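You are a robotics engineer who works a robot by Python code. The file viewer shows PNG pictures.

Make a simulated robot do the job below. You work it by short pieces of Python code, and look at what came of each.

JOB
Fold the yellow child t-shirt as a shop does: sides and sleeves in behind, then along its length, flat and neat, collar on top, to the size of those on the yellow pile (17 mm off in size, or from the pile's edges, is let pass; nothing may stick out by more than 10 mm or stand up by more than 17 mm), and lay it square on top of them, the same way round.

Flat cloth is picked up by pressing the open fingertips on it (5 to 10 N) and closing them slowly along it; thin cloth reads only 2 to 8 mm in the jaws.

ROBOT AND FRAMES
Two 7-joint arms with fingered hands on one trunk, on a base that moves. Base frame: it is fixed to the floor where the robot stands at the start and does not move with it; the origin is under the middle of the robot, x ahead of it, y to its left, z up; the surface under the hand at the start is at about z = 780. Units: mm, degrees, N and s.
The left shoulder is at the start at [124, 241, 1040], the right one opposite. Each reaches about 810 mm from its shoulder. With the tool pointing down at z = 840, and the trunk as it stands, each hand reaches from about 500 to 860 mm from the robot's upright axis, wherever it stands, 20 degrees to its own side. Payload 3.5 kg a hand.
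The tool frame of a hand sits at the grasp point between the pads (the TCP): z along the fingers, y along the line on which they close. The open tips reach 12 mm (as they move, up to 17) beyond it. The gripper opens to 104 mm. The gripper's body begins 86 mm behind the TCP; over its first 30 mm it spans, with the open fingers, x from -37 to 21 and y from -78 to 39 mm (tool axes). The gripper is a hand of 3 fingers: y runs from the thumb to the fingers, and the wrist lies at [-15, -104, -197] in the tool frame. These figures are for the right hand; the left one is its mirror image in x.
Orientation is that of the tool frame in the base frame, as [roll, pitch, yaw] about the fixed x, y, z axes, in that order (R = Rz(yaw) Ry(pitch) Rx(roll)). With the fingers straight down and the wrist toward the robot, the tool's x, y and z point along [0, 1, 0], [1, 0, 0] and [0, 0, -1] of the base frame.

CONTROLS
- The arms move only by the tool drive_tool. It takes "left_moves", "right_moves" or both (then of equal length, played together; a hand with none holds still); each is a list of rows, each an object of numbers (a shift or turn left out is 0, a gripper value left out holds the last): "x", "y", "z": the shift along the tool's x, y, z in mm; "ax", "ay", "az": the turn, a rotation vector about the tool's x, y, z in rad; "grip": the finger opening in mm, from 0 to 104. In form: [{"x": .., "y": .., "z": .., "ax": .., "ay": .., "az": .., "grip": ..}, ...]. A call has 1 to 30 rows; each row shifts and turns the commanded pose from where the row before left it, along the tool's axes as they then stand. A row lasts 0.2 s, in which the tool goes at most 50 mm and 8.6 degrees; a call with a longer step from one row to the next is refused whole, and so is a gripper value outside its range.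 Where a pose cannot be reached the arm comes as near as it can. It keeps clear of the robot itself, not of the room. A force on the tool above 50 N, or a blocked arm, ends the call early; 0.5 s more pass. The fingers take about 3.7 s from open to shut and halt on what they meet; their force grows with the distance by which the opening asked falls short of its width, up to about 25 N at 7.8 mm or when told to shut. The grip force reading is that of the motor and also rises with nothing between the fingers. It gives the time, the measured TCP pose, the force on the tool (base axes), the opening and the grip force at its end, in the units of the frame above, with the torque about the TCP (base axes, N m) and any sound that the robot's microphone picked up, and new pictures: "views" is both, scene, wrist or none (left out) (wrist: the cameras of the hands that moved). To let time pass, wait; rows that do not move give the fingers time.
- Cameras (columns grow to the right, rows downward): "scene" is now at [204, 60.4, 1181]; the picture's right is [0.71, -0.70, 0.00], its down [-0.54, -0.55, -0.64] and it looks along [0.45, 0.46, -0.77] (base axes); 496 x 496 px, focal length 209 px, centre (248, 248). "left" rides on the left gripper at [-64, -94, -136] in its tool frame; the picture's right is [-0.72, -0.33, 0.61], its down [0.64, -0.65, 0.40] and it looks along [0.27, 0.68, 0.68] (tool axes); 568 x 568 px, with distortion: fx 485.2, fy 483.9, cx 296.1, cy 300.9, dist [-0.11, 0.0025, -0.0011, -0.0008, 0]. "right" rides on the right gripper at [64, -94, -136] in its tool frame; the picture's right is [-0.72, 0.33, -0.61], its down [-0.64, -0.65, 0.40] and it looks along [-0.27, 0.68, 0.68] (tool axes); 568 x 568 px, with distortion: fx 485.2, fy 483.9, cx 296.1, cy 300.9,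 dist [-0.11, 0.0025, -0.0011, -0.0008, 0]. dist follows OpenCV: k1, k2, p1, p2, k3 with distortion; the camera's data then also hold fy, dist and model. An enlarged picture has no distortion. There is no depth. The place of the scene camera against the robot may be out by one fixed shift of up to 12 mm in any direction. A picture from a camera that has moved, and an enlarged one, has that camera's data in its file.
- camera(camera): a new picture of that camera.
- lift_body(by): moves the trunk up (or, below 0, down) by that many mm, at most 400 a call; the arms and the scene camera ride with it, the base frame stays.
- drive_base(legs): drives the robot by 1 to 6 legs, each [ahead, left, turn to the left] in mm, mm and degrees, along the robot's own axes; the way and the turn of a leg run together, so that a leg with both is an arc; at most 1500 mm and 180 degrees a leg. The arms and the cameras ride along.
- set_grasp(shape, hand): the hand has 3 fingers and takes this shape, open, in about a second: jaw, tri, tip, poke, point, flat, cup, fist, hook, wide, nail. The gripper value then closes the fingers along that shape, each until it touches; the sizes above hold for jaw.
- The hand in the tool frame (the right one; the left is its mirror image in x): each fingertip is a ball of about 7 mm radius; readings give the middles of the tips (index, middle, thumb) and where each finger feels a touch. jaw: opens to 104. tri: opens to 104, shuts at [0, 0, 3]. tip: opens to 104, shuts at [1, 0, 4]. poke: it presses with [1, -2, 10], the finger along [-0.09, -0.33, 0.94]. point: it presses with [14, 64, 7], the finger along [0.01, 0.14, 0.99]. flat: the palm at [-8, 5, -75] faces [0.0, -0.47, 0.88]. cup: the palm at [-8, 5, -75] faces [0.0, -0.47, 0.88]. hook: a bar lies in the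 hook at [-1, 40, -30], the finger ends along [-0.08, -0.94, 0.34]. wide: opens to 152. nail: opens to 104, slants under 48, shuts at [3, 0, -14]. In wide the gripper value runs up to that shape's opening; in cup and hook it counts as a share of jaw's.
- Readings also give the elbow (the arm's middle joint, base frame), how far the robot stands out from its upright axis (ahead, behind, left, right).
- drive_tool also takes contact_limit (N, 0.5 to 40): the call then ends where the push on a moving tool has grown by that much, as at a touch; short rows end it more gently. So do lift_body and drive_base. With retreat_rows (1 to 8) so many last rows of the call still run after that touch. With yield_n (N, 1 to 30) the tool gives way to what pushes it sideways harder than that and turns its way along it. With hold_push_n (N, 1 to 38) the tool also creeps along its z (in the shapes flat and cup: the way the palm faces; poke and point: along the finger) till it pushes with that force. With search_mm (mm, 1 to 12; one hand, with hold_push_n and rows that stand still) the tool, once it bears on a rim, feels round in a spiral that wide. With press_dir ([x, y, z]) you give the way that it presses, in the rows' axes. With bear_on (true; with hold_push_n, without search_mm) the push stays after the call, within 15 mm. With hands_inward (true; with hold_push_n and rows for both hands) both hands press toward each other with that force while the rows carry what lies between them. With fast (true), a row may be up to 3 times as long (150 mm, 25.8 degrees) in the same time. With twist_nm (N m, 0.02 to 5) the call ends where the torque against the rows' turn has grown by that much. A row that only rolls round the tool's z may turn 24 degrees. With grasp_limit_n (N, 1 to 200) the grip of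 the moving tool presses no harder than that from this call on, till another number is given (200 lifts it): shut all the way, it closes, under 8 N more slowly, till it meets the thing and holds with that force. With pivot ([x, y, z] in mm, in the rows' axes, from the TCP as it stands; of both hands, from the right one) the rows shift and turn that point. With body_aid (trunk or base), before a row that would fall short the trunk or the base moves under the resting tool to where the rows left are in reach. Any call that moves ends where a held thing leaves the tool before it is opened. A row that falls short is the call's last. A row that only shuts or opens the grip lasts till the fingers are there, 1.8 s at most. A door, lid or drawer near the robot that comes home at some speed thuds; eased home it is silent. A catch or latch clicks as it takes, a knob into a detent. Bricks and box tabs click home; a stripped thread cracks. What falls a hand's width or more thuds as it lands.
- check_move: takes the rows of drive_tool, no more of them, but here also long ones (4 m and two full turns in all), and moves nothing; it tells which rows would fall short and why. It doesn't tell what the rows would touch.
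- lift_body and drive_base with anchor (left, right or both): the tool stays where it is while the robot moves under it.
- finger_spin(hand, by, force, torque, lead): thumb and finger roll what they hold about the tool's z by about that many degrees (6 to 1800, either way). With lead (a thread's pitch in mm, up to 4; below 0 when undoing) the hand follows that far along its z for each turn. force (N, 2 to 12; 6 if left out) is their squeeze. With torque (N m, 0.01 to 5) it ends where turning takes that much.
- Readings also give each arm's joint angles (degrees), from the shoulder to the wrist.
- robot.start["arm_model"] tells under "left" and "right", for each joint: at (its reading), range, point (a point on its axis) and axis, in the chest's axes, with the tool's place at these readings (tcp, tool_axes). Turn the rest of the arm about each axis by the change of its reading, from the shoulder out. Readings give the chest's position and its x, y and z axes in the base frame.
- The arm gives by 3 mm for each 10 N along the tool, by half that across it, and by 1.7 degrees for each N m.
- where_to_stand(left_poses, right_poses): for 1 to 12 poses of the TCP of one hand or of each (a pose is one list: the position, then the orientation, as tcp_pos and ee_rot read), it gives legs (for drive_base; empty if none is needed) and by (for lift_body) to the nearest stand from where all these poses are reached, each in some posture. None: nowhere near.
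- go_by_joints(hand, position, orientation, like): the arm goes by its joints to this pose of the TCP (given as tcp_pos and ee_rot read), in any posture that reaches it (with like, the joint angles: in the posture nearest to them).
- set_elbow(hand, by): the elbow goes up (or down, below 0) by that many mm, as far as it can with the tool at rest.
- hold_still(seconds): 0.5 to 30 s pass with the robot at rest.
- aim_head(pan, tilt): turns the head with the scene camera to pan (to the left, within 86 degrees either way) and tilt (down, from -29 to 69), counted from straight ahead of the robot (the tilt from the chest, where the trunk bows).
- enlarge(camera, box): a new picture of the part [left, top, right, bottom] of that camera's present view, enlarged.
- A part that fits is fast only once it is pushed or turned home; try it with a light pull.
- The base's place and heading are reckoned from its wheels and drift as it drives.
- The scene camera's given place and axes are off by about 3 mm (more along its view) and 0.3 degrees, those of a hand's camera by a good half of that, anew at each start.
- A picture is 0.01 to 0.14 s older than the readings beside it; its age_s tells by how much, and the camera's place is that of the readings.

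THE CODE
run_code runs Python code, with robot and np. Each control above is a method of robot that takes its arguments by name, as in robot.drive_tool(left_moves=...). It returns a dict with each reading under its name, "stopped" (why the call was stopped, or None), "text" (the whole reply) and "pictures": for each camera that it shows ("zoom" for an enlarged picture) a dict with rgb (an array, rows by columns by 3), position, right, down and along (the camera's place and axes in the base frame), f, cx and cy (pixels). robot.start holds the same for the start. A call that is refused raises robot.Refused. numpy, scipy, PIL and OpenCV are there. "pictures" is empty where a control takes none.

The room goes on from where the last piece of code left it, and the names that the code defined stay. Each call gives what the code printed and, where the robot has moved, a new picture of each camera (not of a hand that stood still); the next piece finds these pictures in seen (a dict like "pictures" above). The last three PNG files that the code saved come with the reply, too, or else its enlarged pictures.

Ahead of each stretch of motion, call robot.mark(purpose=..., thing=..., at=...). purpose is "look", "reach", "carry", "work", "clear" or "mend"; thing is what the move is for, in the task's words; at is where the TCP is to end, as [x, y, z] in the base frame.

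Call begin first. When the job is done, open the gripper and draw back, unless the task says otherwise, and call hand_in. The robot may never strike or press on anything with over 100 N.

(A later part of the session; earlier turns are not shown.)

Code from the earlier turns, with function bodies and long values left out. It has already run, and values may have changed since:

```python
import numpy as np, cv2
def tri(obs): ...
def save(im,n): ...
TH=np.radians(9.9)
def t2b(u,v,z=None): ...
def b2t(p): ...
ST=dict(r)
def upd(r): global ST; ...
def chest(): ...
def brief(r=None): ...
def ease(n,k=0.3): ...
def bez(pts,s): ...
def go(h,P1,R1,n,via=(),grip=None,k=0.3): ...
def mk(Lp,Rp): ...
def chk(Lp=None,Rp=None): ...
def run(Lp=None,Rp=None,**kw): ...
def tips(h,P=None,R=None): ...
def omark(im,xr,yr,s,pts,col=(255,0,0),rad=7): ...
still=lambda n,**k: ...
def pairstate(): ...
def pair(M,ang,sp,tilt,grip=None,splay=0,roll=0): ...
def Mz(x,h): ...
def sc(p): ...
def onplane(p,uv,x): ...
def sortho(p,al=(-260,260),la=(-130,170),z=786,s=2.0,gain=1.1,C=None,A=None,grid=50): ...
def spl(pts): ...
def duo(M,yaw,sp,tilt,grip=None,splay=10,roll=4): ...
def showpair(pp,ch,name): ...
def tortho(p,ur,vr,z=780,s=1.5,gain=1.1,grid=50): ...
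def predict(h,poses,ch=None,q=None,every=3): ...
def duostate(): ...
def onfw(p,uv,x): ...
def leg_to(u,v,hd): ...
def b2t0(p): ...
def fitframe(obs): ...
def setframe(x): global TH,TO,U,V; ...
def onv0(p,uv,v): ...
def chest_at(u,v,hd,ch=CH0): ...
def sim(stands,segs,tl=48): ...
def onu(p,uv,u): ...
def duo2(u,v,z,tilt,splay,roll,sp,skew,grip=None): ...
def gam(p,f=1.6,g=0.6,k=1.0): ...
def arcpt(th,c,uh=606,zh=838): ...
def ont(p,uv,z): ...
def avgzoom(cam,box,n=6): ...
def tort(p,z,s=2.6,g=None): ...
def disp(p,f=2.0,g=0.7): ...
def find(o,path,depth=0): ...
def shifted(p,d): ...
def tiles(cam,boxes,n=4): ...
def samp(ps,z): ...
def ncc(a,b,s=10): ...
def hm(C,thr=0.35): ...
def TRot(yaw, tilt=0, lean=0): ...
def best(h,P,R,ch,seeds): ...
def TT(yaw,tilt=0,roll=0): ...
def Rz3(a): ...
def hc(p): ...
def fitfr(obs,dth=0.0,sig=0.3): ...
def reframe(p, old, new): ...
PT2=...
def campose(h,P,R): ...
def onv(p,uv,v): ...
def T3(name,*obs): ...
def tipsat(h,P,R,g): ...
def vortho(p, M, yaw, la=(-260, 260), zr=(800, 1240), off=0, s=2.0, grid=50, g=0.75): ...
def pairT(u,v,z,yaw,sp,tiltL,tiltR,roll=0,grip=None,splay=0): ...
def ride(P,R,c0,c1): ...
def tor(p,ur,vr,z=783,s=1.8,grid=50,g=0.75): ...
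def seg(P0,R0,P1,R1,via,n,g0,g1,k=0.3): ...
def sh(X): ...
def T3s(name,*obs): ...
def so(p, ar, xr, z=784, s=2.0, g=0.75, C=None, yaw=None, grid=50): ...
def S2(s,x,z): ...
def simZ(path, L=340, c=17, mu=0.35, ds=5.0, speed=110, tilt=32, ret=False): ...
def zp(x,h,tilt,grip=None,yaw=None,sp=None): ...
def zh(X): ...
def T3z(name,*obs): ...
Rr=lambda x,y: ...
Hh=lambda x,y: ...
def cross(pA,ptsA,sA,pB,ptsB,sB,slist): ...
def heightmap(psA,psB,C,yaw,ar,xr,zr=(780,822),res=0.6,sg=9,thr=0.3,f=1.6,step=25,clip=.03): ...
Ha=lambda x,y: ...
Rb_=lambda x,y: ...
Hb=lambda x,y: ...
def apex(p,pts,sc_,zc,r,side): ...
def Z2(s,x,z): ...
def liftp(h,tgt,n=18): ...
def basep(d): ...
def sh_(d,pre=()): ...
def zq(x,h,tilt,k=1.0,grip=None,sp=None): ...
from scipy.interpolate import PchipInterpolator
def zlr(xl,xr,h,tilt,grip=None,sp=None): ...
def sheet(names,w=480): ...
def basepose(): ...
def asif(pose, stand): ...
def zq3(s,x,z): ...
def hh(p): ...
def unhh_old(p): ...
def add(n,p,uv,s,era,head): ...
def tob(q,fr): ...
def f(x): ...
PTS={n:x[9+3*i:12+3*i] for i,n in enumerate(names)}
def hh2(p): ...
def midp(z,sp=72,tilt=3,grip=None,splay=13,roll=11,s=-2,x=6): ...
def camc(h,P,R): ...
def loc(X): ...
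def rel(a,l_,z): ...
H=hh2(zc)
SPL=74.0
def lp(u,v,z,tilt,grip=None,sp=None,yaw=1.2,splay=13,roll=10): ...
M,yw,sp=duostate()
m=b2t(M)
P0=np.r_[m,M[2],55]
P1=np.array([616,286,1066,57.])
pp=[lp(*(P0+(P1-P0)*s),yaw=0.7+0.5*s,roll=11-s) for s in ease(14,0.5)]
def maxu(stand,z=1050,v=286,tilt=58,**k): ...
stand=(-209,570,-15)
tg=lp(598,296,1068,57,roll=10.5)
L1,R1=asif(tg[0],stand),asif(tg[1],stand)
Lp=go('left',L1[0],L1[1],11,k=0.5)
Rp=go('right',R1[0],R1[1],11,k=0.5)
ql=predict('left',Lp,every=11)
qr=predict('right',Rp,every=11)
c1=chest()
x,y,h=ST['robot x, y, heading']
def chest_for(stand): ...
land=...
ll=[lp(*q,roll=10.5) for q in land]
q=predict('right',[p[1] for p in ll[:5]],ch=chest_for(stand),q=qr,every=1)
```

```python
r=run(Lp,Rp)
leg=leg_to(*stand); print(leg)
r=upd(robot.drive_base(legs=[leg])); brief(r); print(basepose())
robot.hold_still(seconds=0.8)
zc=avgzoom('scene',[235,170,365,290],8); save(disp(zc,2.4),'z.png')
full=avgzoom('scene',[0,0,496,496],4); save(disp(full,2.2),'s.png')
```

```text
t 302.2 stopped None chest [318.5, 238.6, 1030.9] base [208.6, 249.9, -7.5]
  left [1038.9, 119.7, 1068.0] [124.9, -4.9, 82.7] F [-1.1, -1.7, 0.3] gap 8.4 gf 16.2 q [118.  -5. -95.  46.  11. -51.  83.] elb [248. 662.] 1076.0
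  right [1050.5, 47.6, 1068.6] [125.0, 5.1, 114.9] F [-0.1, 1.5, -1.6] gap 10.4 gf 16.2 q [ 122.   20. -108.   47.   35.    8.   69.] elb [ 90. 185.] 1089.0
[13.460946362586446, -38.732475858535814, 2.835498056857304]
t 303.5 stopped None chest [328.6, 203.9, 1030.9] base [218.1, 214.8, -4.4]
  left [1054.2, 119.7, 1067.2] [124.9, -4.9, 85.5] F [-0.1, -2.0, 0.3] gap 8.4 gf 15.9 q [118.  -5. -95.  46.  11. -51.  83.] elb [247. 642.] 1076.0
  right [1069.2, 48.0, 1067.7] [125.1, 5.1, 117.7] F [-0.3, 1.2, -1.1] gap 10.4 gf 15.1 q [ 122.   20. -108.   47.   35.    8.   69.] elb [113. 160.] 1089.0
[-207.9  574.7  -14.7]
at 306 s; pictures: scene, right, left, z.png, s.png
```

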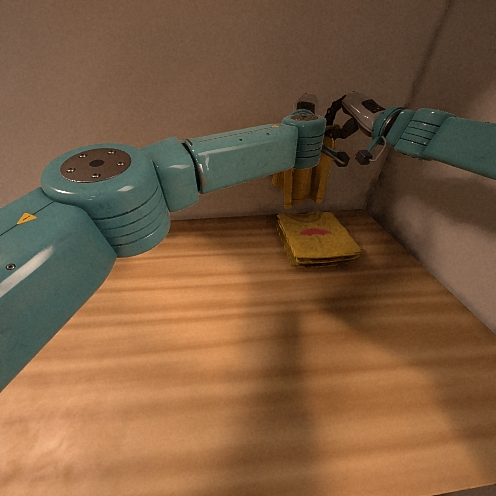

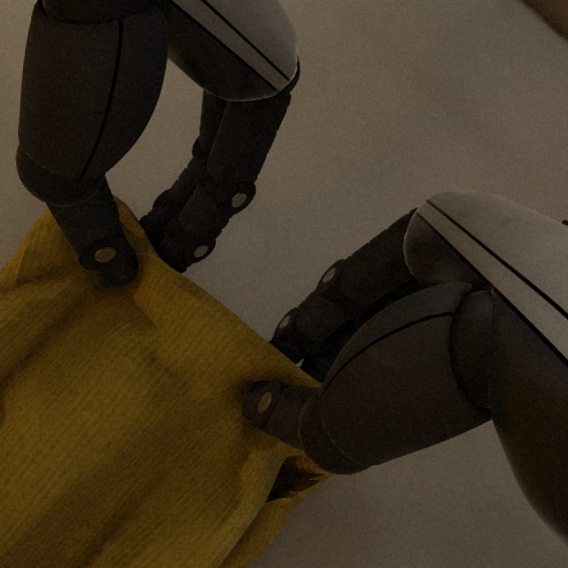

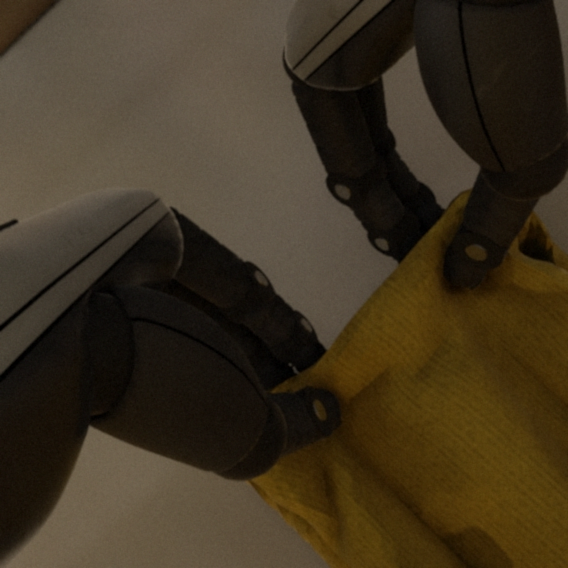

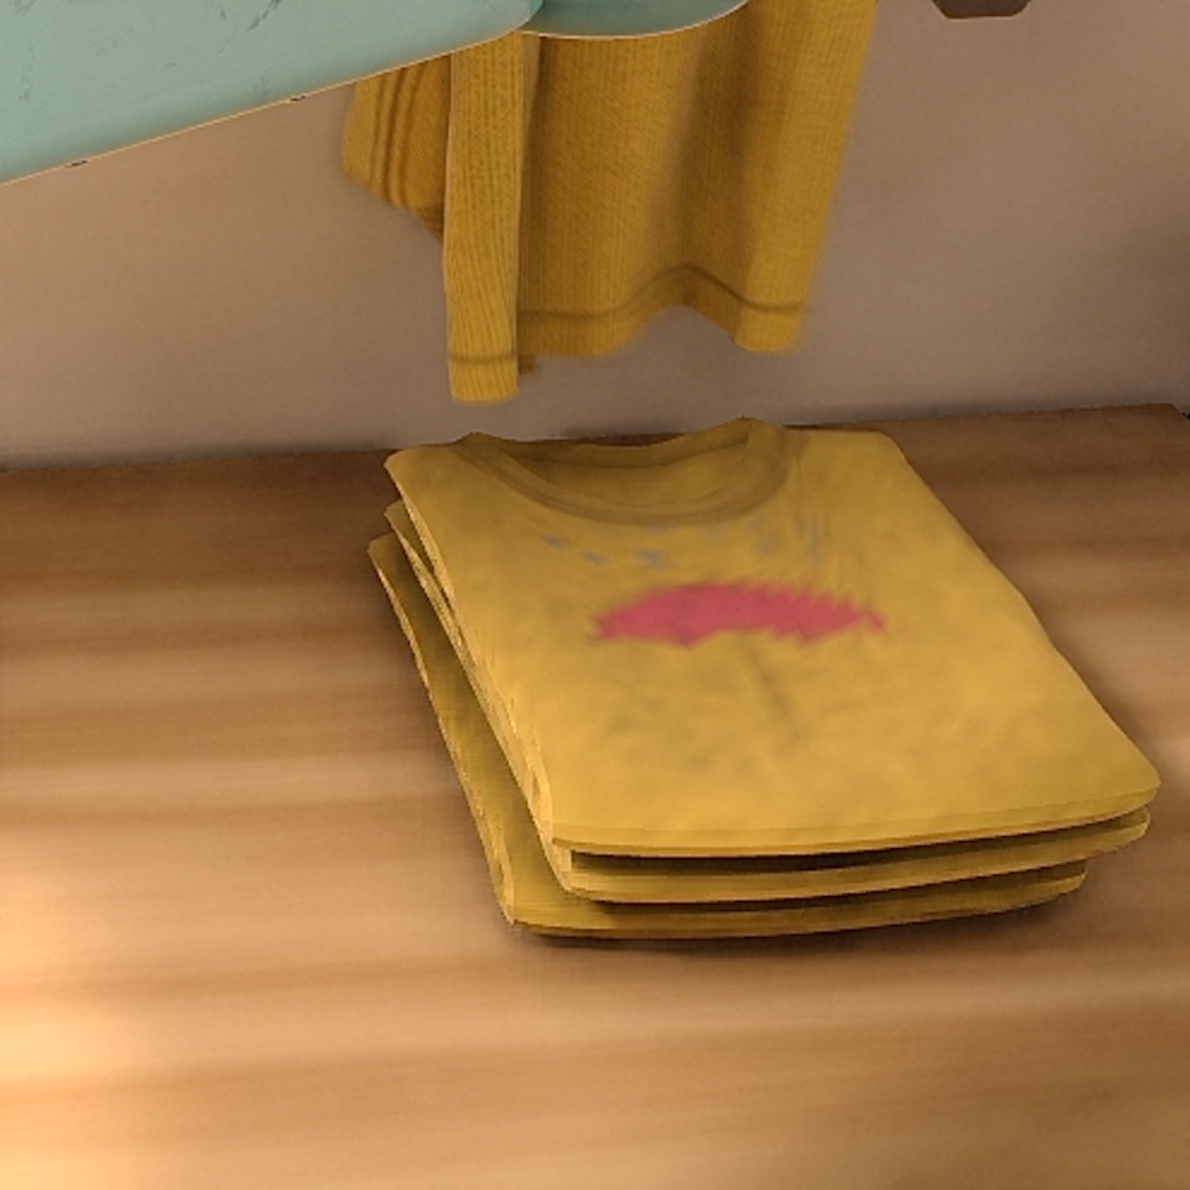

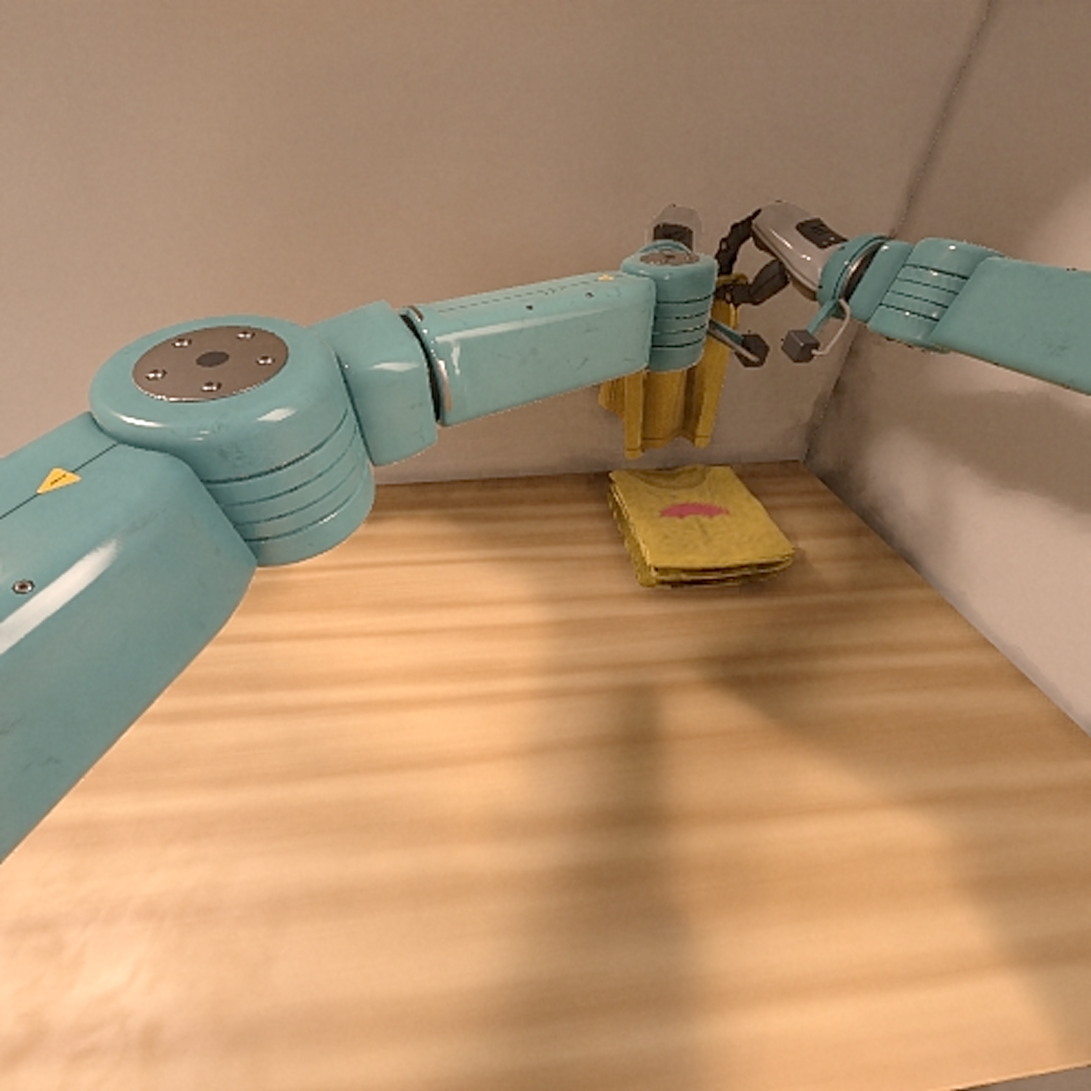

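```python
Hold=H; Mold=M.copy(); ywold=yw
H=hh2(zc); Hf=hh2(full)
print('right edge',ont(Hf,np.array((803,461))/2.2,780).round(1),ont(Hf,np.array((1091,738))/2.2,780).round(1),'back',ont(Hf,np.array((380,483))/2.2,780).round(1))
obs=[(H,np.array(uv)/2.4,q) for uv,q in(((554,839),PTS['topNL']),((1160,785),PTS['topNR']),((512,924),PTS['botNL']),((571,888),PTS['midNL']),((384,463),PTS['FL']),((890,437),PT2['FR']))]
x=fitfr(obs,dth=0.1,sig=0.2); setframe(x); print(basepose())
for n,uv,z in(('collarL',(472,433),835),('collarR',(745,418),835),('FL',(384,463),835.4),('FR',(890,437),835),('NL',(554,839),828.9),('NR',(1160,785),831.3)): print(n,ont(H,np.array(uv)/2.4,z).round(1))
M,yw,sp=duostate(); print('TCP mid',b2t(M).round(1),M[2],yw-np.degrees(TH),sp)
def inhand(p,M,yw):
    R=Rz3(-yw); q=dict(p); q['position']=R@(np.asarray(p['position'])-M)
    for k in('right','down','along'): q[k]=R@np.asarray(p[k])
    return q
A0=inhand(Hold,Mold,ywold); A1=inhand(H,M,yw); print(A0['position'].round(),A1['position'].round())
for n,u0,u1 in(('L tube stitch',(205,586),(482,362)),('valley',(452,476),(688,267)),('R tube stitch',(545,526),(772,306)),('L shoulder',(55,355),(341,165))):
    X,res=tri([(A0,np.array(u0)/2.4),(A1,np.array(u1)/2.4)]); print(n,'d,a,z',X.round(),np.round(res,1))
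for n,uv in(('L tube',(482,403)),('mid',(590,358)),('valley',(680,305)),('R tube',(772,352))): print(n,[ont(H,np.array(uv)/2.4,z).round().tolist() for z in(858,865,872)])
```

```text
right edge [682.    2.4 780. ] [180.6  10.8 780. ] back [690.3 720.7 780. ]
fit [ 524.1 -314. ] 10.28 res 1.7
[-206.8  574.9  -14.7]
collarL [605.7 337.4 835. ]
collarR [605.3 237.7 835. ]
FL [588.7 372.8 835.4]
FR [587.1 191.6 835. ]
NL [402.5 366.2 828.9]
NR [403.1 191.8 831.3]
TCP mid [599.9 295.6] 1067.45 1.538787727895464 73.25223546076938
[-463.  183.  114.] [-561.  248.  115.]
L tube stitch d,a,z [ -32.   56. -182.] [0.3 0.3]
valley d,a,z [ -16.  -17. -163.] [1.6 1.6]
R tube stitch d,a,z [ -49.  -31. -161.] [1.5 1.5]
L shoulder d,a,z [  55.   83. -153.] [0.8 0.8]
L tube [[587.0, 342.0, 858.0], [575.0, 346.0, 865.0], [563.0, 350.0, 872.0]]
mid [[613.0, 296.0, 858.0], [601.0, 301.0, 865.0], [588.0, 306.0, 872.0]]
valley [[649.0, 251.0, 858.0], [635.0, 257.0, 865.0], [622.0, 263.0, 872.0]]
R tube [[611.0, 231.0, 858.0], [598.0, 237.0, 865.0], [586.0, 244.0, 872.0]]
at 306 s; pictures: none, as the robot has not moved
```

```python
m=b2t(M)
def path(pts,n,k=0.3):
    P=np.array(pts,float); t=np.r_[0,np.cumsum(np.linalg.norm(np.diff(P[:,:3],axis=0),axis=1))]; cs=PchipInterpolator(t/t[-1],P); return [cs(s) for s in ease(n,k)]
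Q=path([(m[0],m[1],M[2],57),(614,290,1062,57.5),(619,287,1052,58),(613,287,1043,57),(590,286,1037,56),(555,284.5,1024,54)],14,0.25)
pp=[lp(*q,roll=10.5) for q in Q]; Lp=[p[0] for p in pp]; Rp=[p[1] for p in pp]
chk(Lp,Rp); predict('right',Rp,every=7)
r=run(Lp,Rp)
zc=avgzoom('scene',[245,160,375,290],8); save(disp(zc,2.4),'z.png')
pl=robot.camera(camera='left')['pictures']['left']; pr=robot.camera(camera='right')['pictures']['right']
save(np.hstack([gam(pl,1.3),gam(pr,1.3)]),'lr.png')
```

```text
left_moves max step 9.3 mm 0.8 deg
right_moves max step 9.3 mm 0.8 deg
every row is in reach
left fingertips at the last pose, as now bent (base frame): [[1021.0, 95.0, 1030.0], [1022.0, 110.0, 1033.0], [1010.0, 103.0, 1020.0]]
right fingertips at the last pose, as now bent (base frame): [[1033.0, 39.0, 1031.0], [1040.0, 24.0, 1033.0], [1023.0, 30.0, 1020.0]]
  right 6 [ 118.   20. -105.   46.   34.    9.   66.] err 0 elb [117. 157.] 1069
  right 13 [116.  33. -97.  68.  31.  -3.  61.] err 0 elb [ 78. 102.] 1058
t 309.6 stopped None chest [328.3, 204.1, 1031.2] base [218.1, 214.6, -4.4]
  left [1011.5, 101.0, 1024.6] [127.6, -4.5, 85.2] F [0.1, -1.8, 0.6] gap 8.4 gf 16.1 q [113.  -2. -91.  61.   7. -63.  84.] elb [258. 656.] 1053.0
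  right [1026.7, 29.3, 1024.7] [127.7, 3.9, 117.3] F [-0.2, 1.6, -0.8] gap 10.4 gf 15.5 q [115.  33. -96.  68.  32.  -4.  60.] elb [ 78. 103.] 1056.0
at 310 s; pictures: scene, right, left, z.png, lr.png
```

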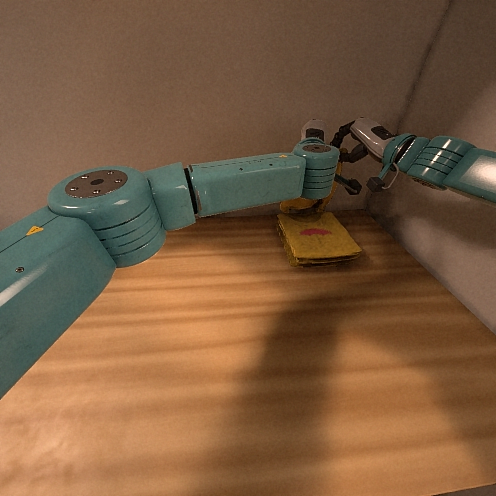

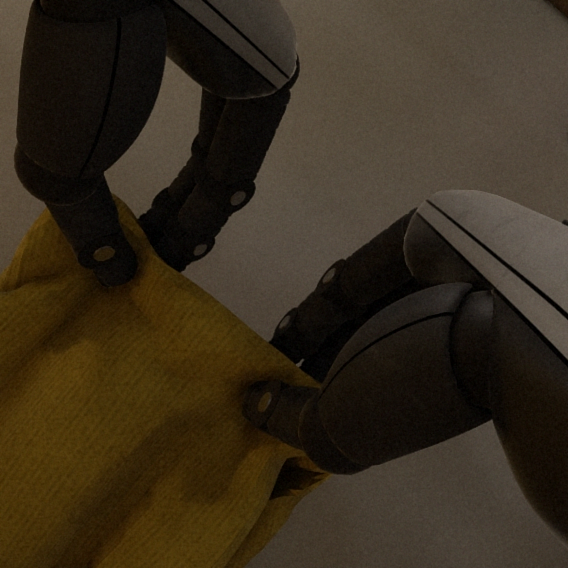

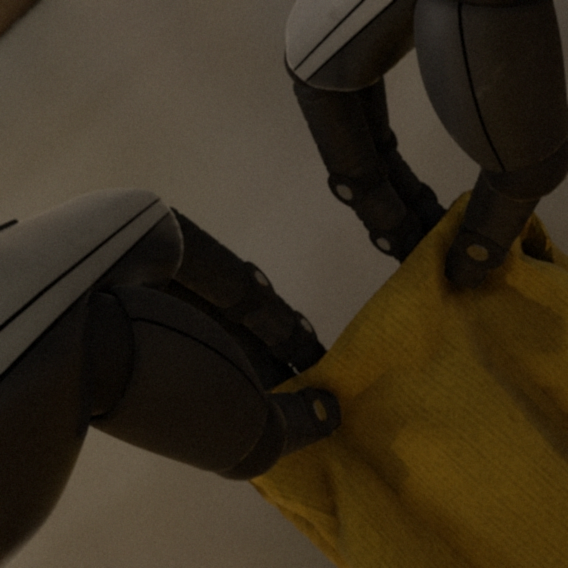

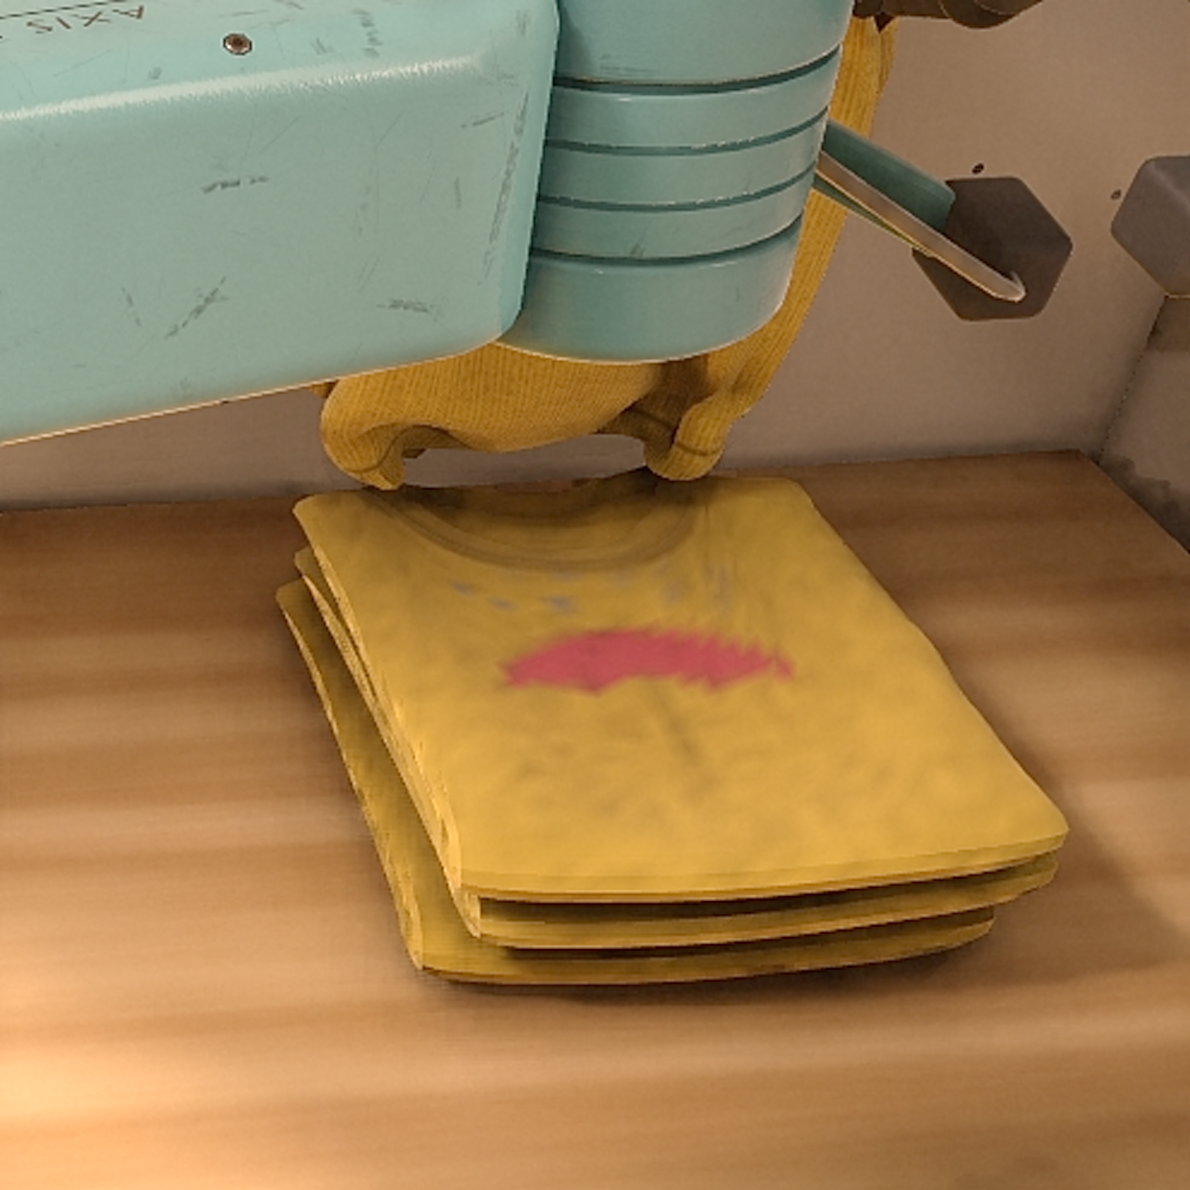

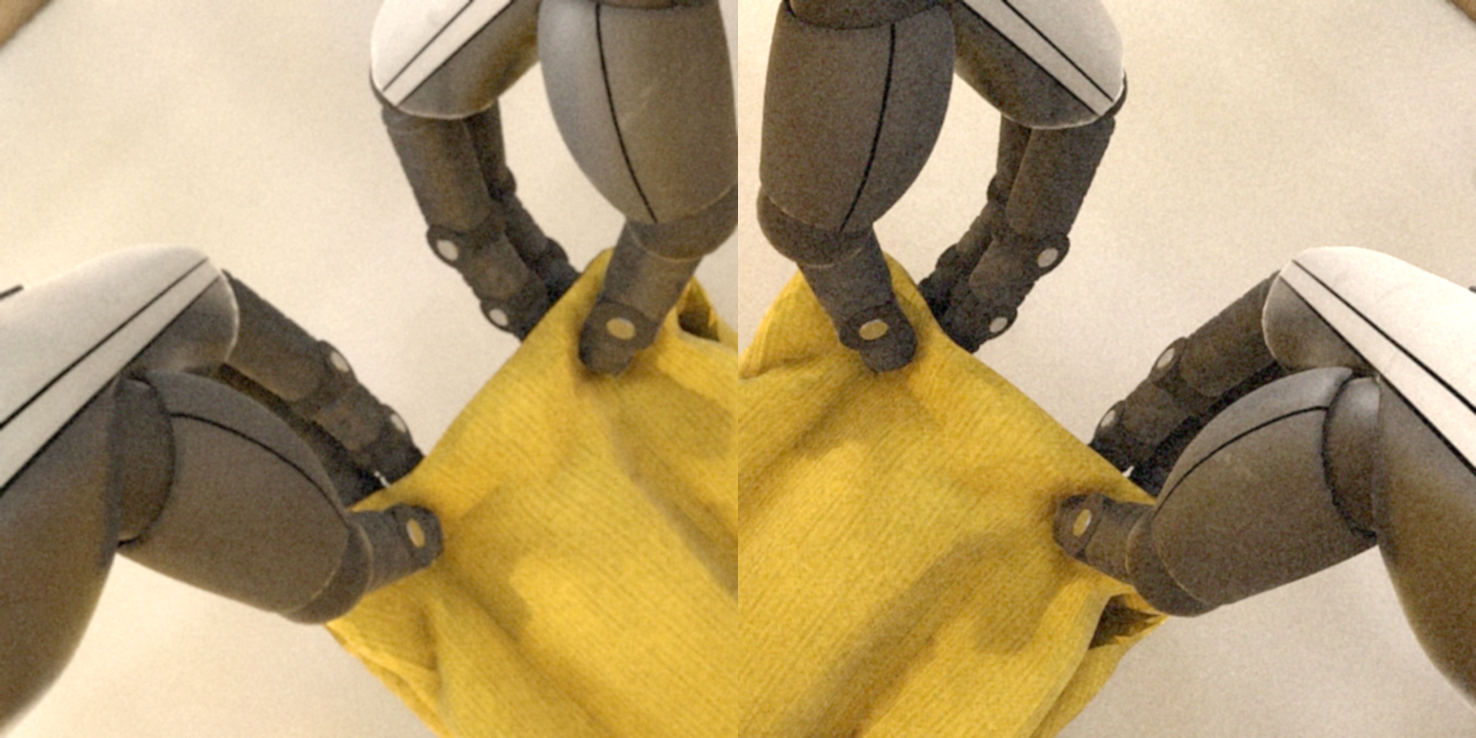

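```python
H=hh2(zc)
for n,uv in(('L foot',(385,489)),('R foot',(680,480)),('knee L',(322,420)),('knee mid',(500,452)),('R edge',(728,440))): print(n,[ont(H,np.array(uv)/2.4,z).round().tolist() for z in(838,843,855,870)])
print([ont(H,np.array(uv)/2.4,z).round().tolist() for uv,z in(((292,510),835.4),((795,482),835),((462,884),828.9),((1068,832),831.3))])
zz_=avgzoom('scene',[272,190,334,225],10); save(disp(zz_,2.4,0.6),'z.png')
```

```text
L foot [[594.0, 339.0, 838.0], [586.0, 342.0, 843.0], [566.0, 348.0, 855.0], [542.0, 357.0, 870.0]]
R foot [[589.0, 235.0, 838.0], [581.0, 239.0, 843.0], [561.0, 249.0, 855.0], [537.0, 262.0, 870.0]]
knee L [[644.0, 350.0, 838.0], [636.0, 352.0, 843.0], [614.0, 358.0, 855.0], [588.0, 366.0, 870.0]]
knee mid [[615.0, 292.0, 838.0], [606.0, 295.0, 843.0], [586.0, 303.0, 855.0], [561.0, 314.0, 870.0]]
R edge [[614.0, 207.0, 838.0], [606.0, 212.0, 843.0], [585.0, 223.0, 855.0], [560.0, 237.0, 870.0]]
[[588.0, 373.0, 835.0], [588.0, 192.0, 835.0], [403.0, 366.0, 829.0], [403.0, 192.0, 831.0]]
at 310 s; pictures: z.png
```

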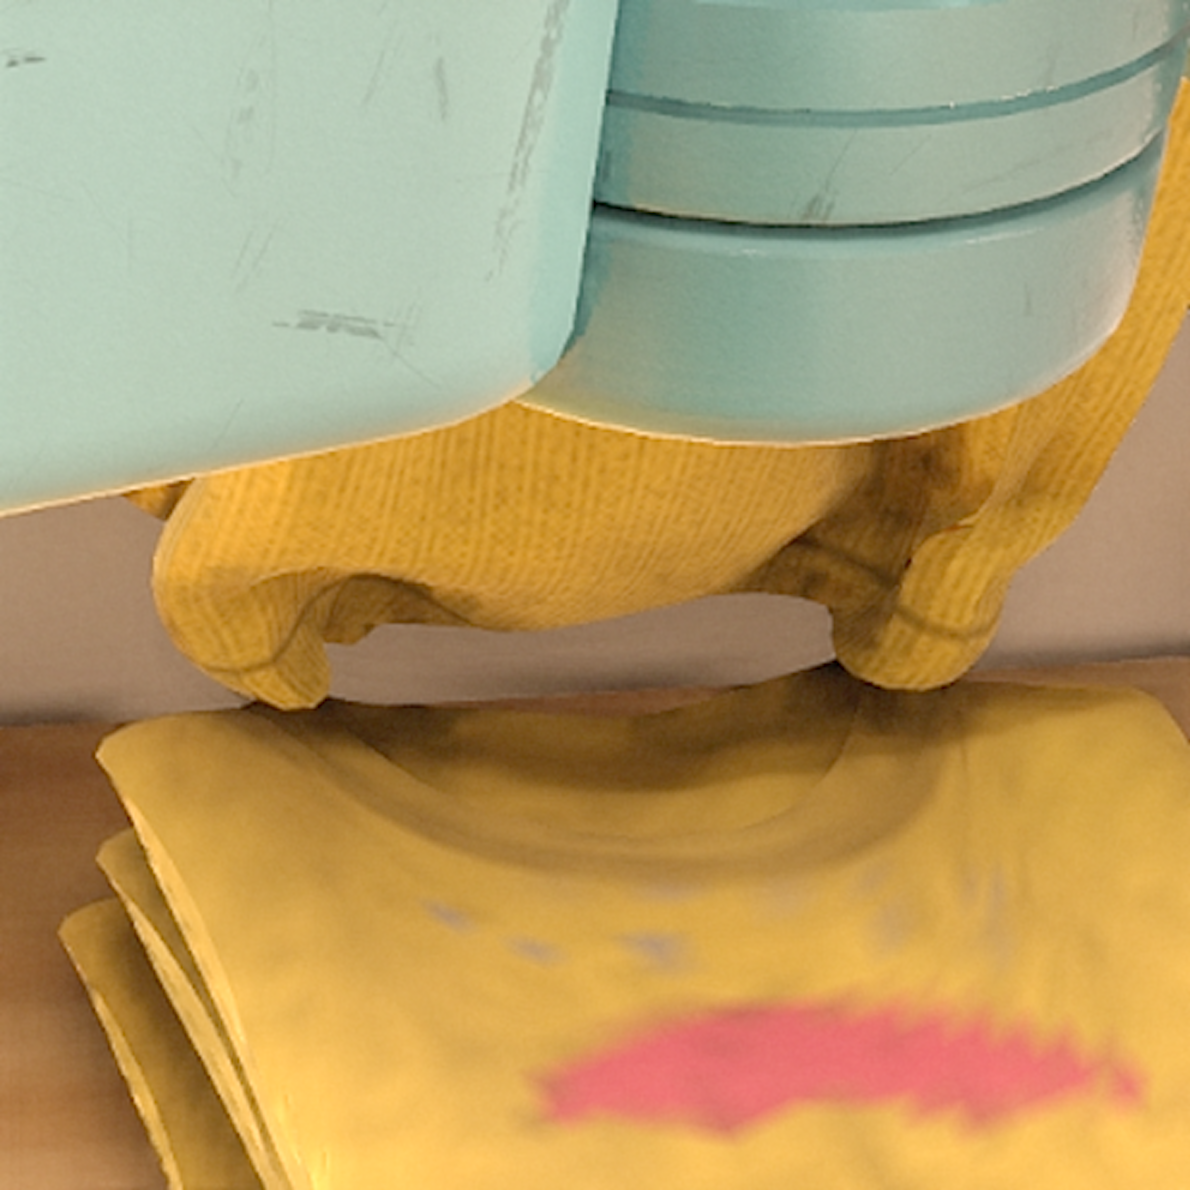

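```python
def maxu2(z,v,tilt,**k):
    lo,hi=600,664
    for _ in range(6):
        u=(lo+hi)/2; tg=[lp(590,v,z+10,tilt,**k),lp(u,v,z,tilt,**k)]
        t=robot.check_move(**mk([a[0] for a in tg],[a[1] for a in tg]))['text']
        if t.startswith('every'): lo=u
        else: hi=u; last=t[:5]
    return lo,last
for z,v,tilt,k in[(1050,287,58,dict(roll=10.5)),(1050,287,66,dict(roll=10.5)),(1050,287,72,dict(roll=10.5)),(1050,287,66,dict(roll=9,splay=13)),(1050,287,66,dict(roll=10.5,yaw=-2)),(1040,287,66,dict(roll=10.5))]:
    print(z,v,tilt,k,maxu2(z,v,tilt,**k))
```

```text
1050 287 58 {'roll': 10.5} (632.0, 'right')
1050 287 66 {'roll': 10.5} (634.0, 'right')
1050 287 72 {'roll': 10.5} (633.0, 'right')
1050 287 66 {'roll': 9, 'splay': 13} (634.0, 'left ')
1050 287 66 {'roll': 10.5, 'yaw': -2} (641.0, 'left ')
1040 287 66 {'roll': 10.5} (635.0, 'right')
at 310 s; pictures: scene
```

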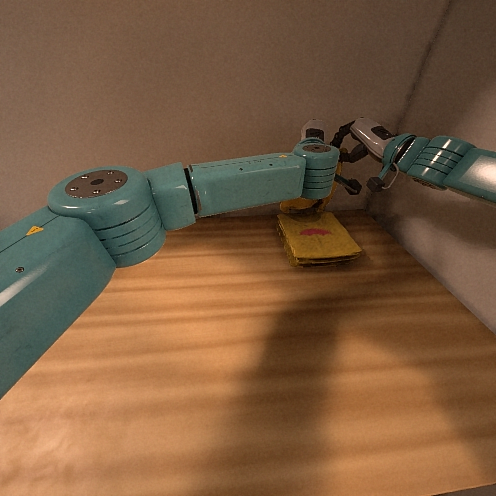

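```python
robot.mark(purpose='mend',thing='hem of the yellow child t-shirt to the far end of the pile',at=[float(x) for x in lp(634,288,1058,63,roll=10.5,yaw=0)[1][0]])
M,yw,sp=duostate(); m=b2t(M)
Q=path([(m[0],m[1],M[2],54,1.2),(575,285,1046,56,1),(605,286.5,1059,60,0.5),(634,288,1058,63,0)],11,0.4)
pp=[lp(*q[:4],yaw=q[4],roll=10.5) for q in Q]; Lp=[p[0] for p in pp]; Rp=[p[1] for p in pp]
chk(Lp,Rp)
r=run(Lp,Rp)
import time; time.sleep(1.2)
zc=avgzoom('scene',[262,150,352,240],8); save(disp(zc,2.4,0.6),'z.png')
M,yw,sp=duostate(); print(b2t(M),M[2],sp)
```

```text
left_moves max step 12.2 mm 1.5 deg
right_moves max step 12.0 mm 1.5 deg
every row is in reach
left fingertips at the last pose, as now bent (base frame): [[1099.0, 113.0, 1064.0], [1100.0, 128.0, 1067.0], [1089.0, 122.0, 1053.0]]
right fingertips at the last pose, as now bent (base frame): [[1109.0, 56.0, 1066.0], [1115.0, 41.0, 1068.0], [1101.0, 48.0, 1053.0]]
t 312.7 stopped None chest [328.4, 203.9, 1031.2] base [218.1, 214.6, -4.4]
  left [1089.6, 119.3, 1058.0] [119.4, -6.0, 85.2] F [-0.7, -3.1, 0.1] gap 8.2 gf 15.8 q [113. -16. -92.  19.  -4. -34.  89.] elb [221. 592.] 1047.0
  right [1102.7, 46.4, 1058.0] [119.3, 6.9, 115.8] F [-0.7, 1.8, -1.4] gap 10.4 gf 16.3 q [ 114.    7. -104.   20.   32.   20.   66.] elb [147. 220.] 1051.0
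[633.6 288.4] 1058.0 74.06767176035713
at 313 s; pictures: scene, right, left, z.png
```

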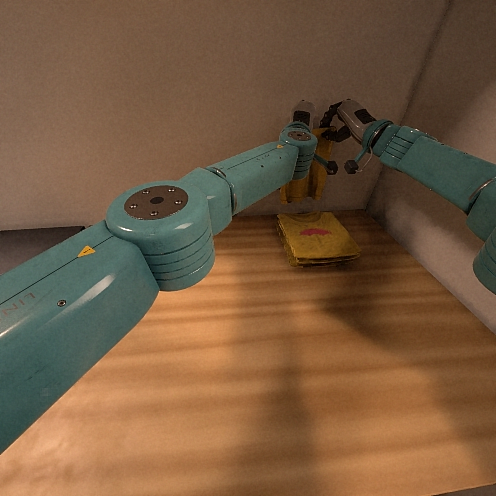

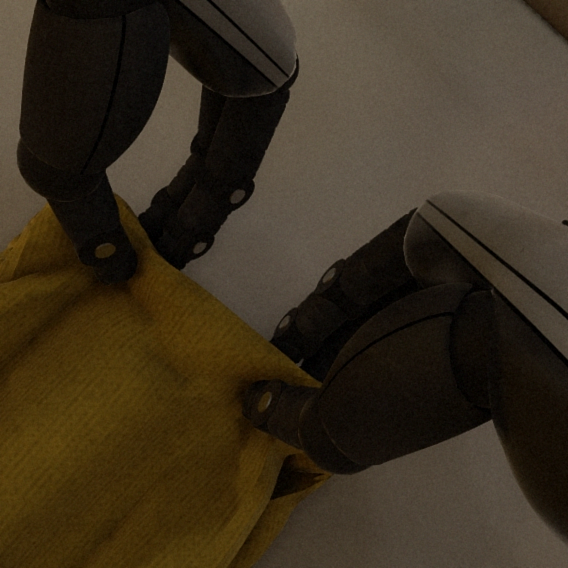

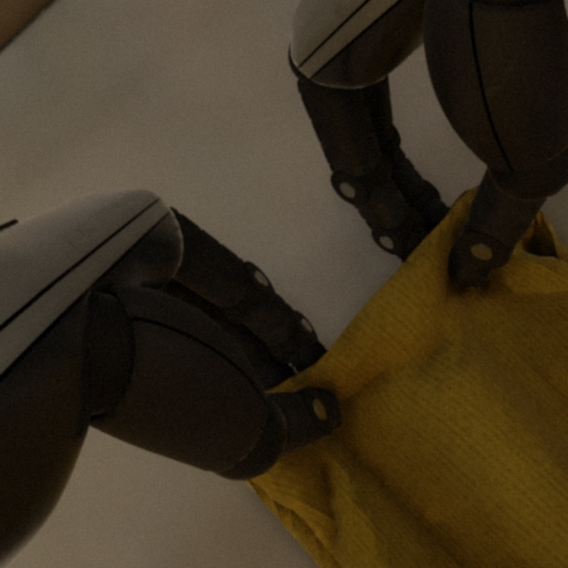

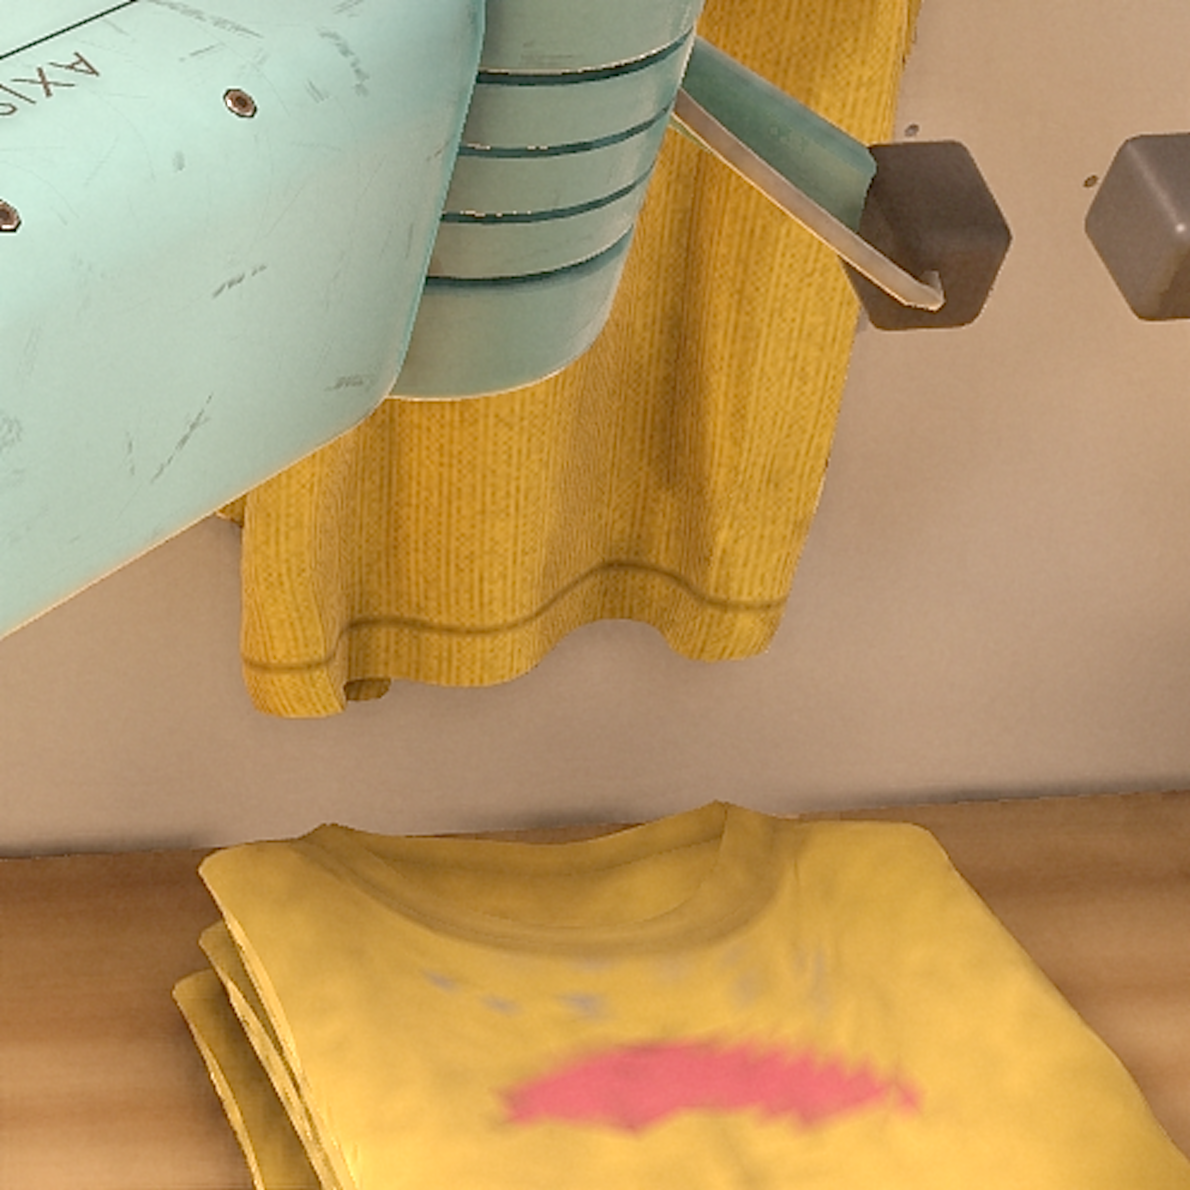

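```python
H=hh2(zc)
for n,uv in(('L edge',(243,690)),('L tube',(295,716)),('mid',(480,686)),('valley',(615,620)),('R tube',(720,660)),('R edge',(775,640))): print(n,[ont(H,np.array(uv)/2.4,z).round().tolist() for z in(853,858,863)])
m=b2t(M)
Q=path([(m[0],m[1],M[2],63,0),(634,288,1047,63,0),(630,288,1038,62,0),(615,287.5,1032,60,0.3),(590,287,1028,57,0.8),(562,286,1021,54,1.2)],12,0.25)
pp=[lp(*q[:4],yaw=q[4],roll=10.5) for q in Q]; Lp=[p[0] for p in pp]; Rp=[p[1] for p in pp]
chk(Lp,Rp); print(np.round(Q)[:,[0,2]].tolist())
```

```text
L edge [[642.0, 351.0, 853.0], [633.0, 354.0, 858.0], [624.0, 356.0, 863.0]]
L tube [[628.0, 341.0, 853.0], [619.0, 344.0, 858.0], [610.0, 347.0, 863.0]]
mid [[638.0, 291.0, 853.0], [629.0, 295.0, 858.0], [619.0, 299.0, 863.0]]
valley [[669.0, 246.0, 853.0], [659.0, 250.0, 858.0], [650.0, 254.0, 863.0]]
R tube [[645.0, 227.0, 853.0], [635.0, 231.0, 858.0], [626.0, 236.0, 863.0]]
R edge [[654.0, 209.0, 853.0], [644.0, 213.0, 858.0], [635.0, 218.0, 863.0]]
left_moves max step 10.1 mm 1.2 deg
right_moves max step 9.8 mm 1.2 deg
every row is in reach
left fingertips at the last pose, as now bent (base frame): [[1029.0, 99.0, 1026.0], [1030.0, 113.0, 1028.0], [1017.0, 106.0, 1016.0]]
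right fingertips at the last pose, as now bent (base frame): [[1041.0, 41.0, 1027.0], [1047.0, 26.0, 1029.0], [1031.0, 32.0, 1016.0]]
[[634.0, 1055.0], [634.0, 1049.0], [632.0, 1040.0], [625.0, 1035.0], [616.0, 1032.0], [607.0, 1030.0], [597.0, 1029.0], [588.0, 1028.0], [579.0, 1026.0], [571.0, 1023.0], [564.0, 1022.0], [562.0, 1021.0]]
at 313 s; pictures: scene
```

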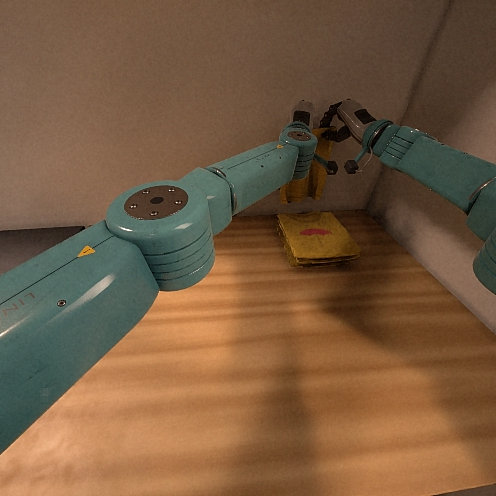

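```python
robot.mark(purpose='carry',thing='folded yellow child t-shirt onto the yellow pile',at=[float(x) for x in lp(418,277.5,867,52,roll=10.5)[1][0]])
Q=path([(m[0],m[1],M[2],63,0),(634,288,1038,63,0),(628,287.5,1026,62,0),(612,287,1022,60,0.3),(588,286,1019,57,0.8),(560,285,1012,54,1.2)],12,0.25)
pp=[lp(*q[:4],yaw=q[4],roll=10.5) for q in Q]; Lp=[p[0] for p in pp]; Rp=[p[1] for p in pp]
chk(Lp,Rp)
r=run(Lp,Rp)
zc=avgzoom('scene',[262,165,362,265],8); save(disp(zc,2.4,0.6),'z.png')
```

```text
left_moves max step 11.3 mm 1.4 deg
right_moves max step 11.1 mm 1.4 deg
every row is in reach
left fingertips at the last pose, as now bent (base frame): [[1027.0, 97.0, 1017.0], [1028.0, 112.0, 1020.0], [1015.0, 105.0, 1007.0]]
right fingertips at the last pose, as now bent (base frame): [[1039.0, 40.0, 1018.0], [1045.0, 25.0, 1020.0], [1029.0, 31.0, 1007.0]]
t 316.0 stopped None chest [328.7, 203.9, 1030.4] base [218.1, 214.6, -4.4]
  left [1017.3, 102.9, 1011.8] [127.6, -4.2, 85.0] F [0.2, -2.2, 0.6] gap 8.0 gf 16.3 q [112.  -2. -91.  60.   5. -62.  84.] elb [259. 656.] 1044.0
  right [1032.4, 30.3, 1010.8] [127.5, 4.1, 117.5] F [0.1, 2.3, -1.1] gap 10.4 gf 15.8 q [112.  32. -93.  67.  36.  -3.  54.] elb [ 83. 106.] 1043.0
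at 317 s; pictures: scene, right, left, z.png
```

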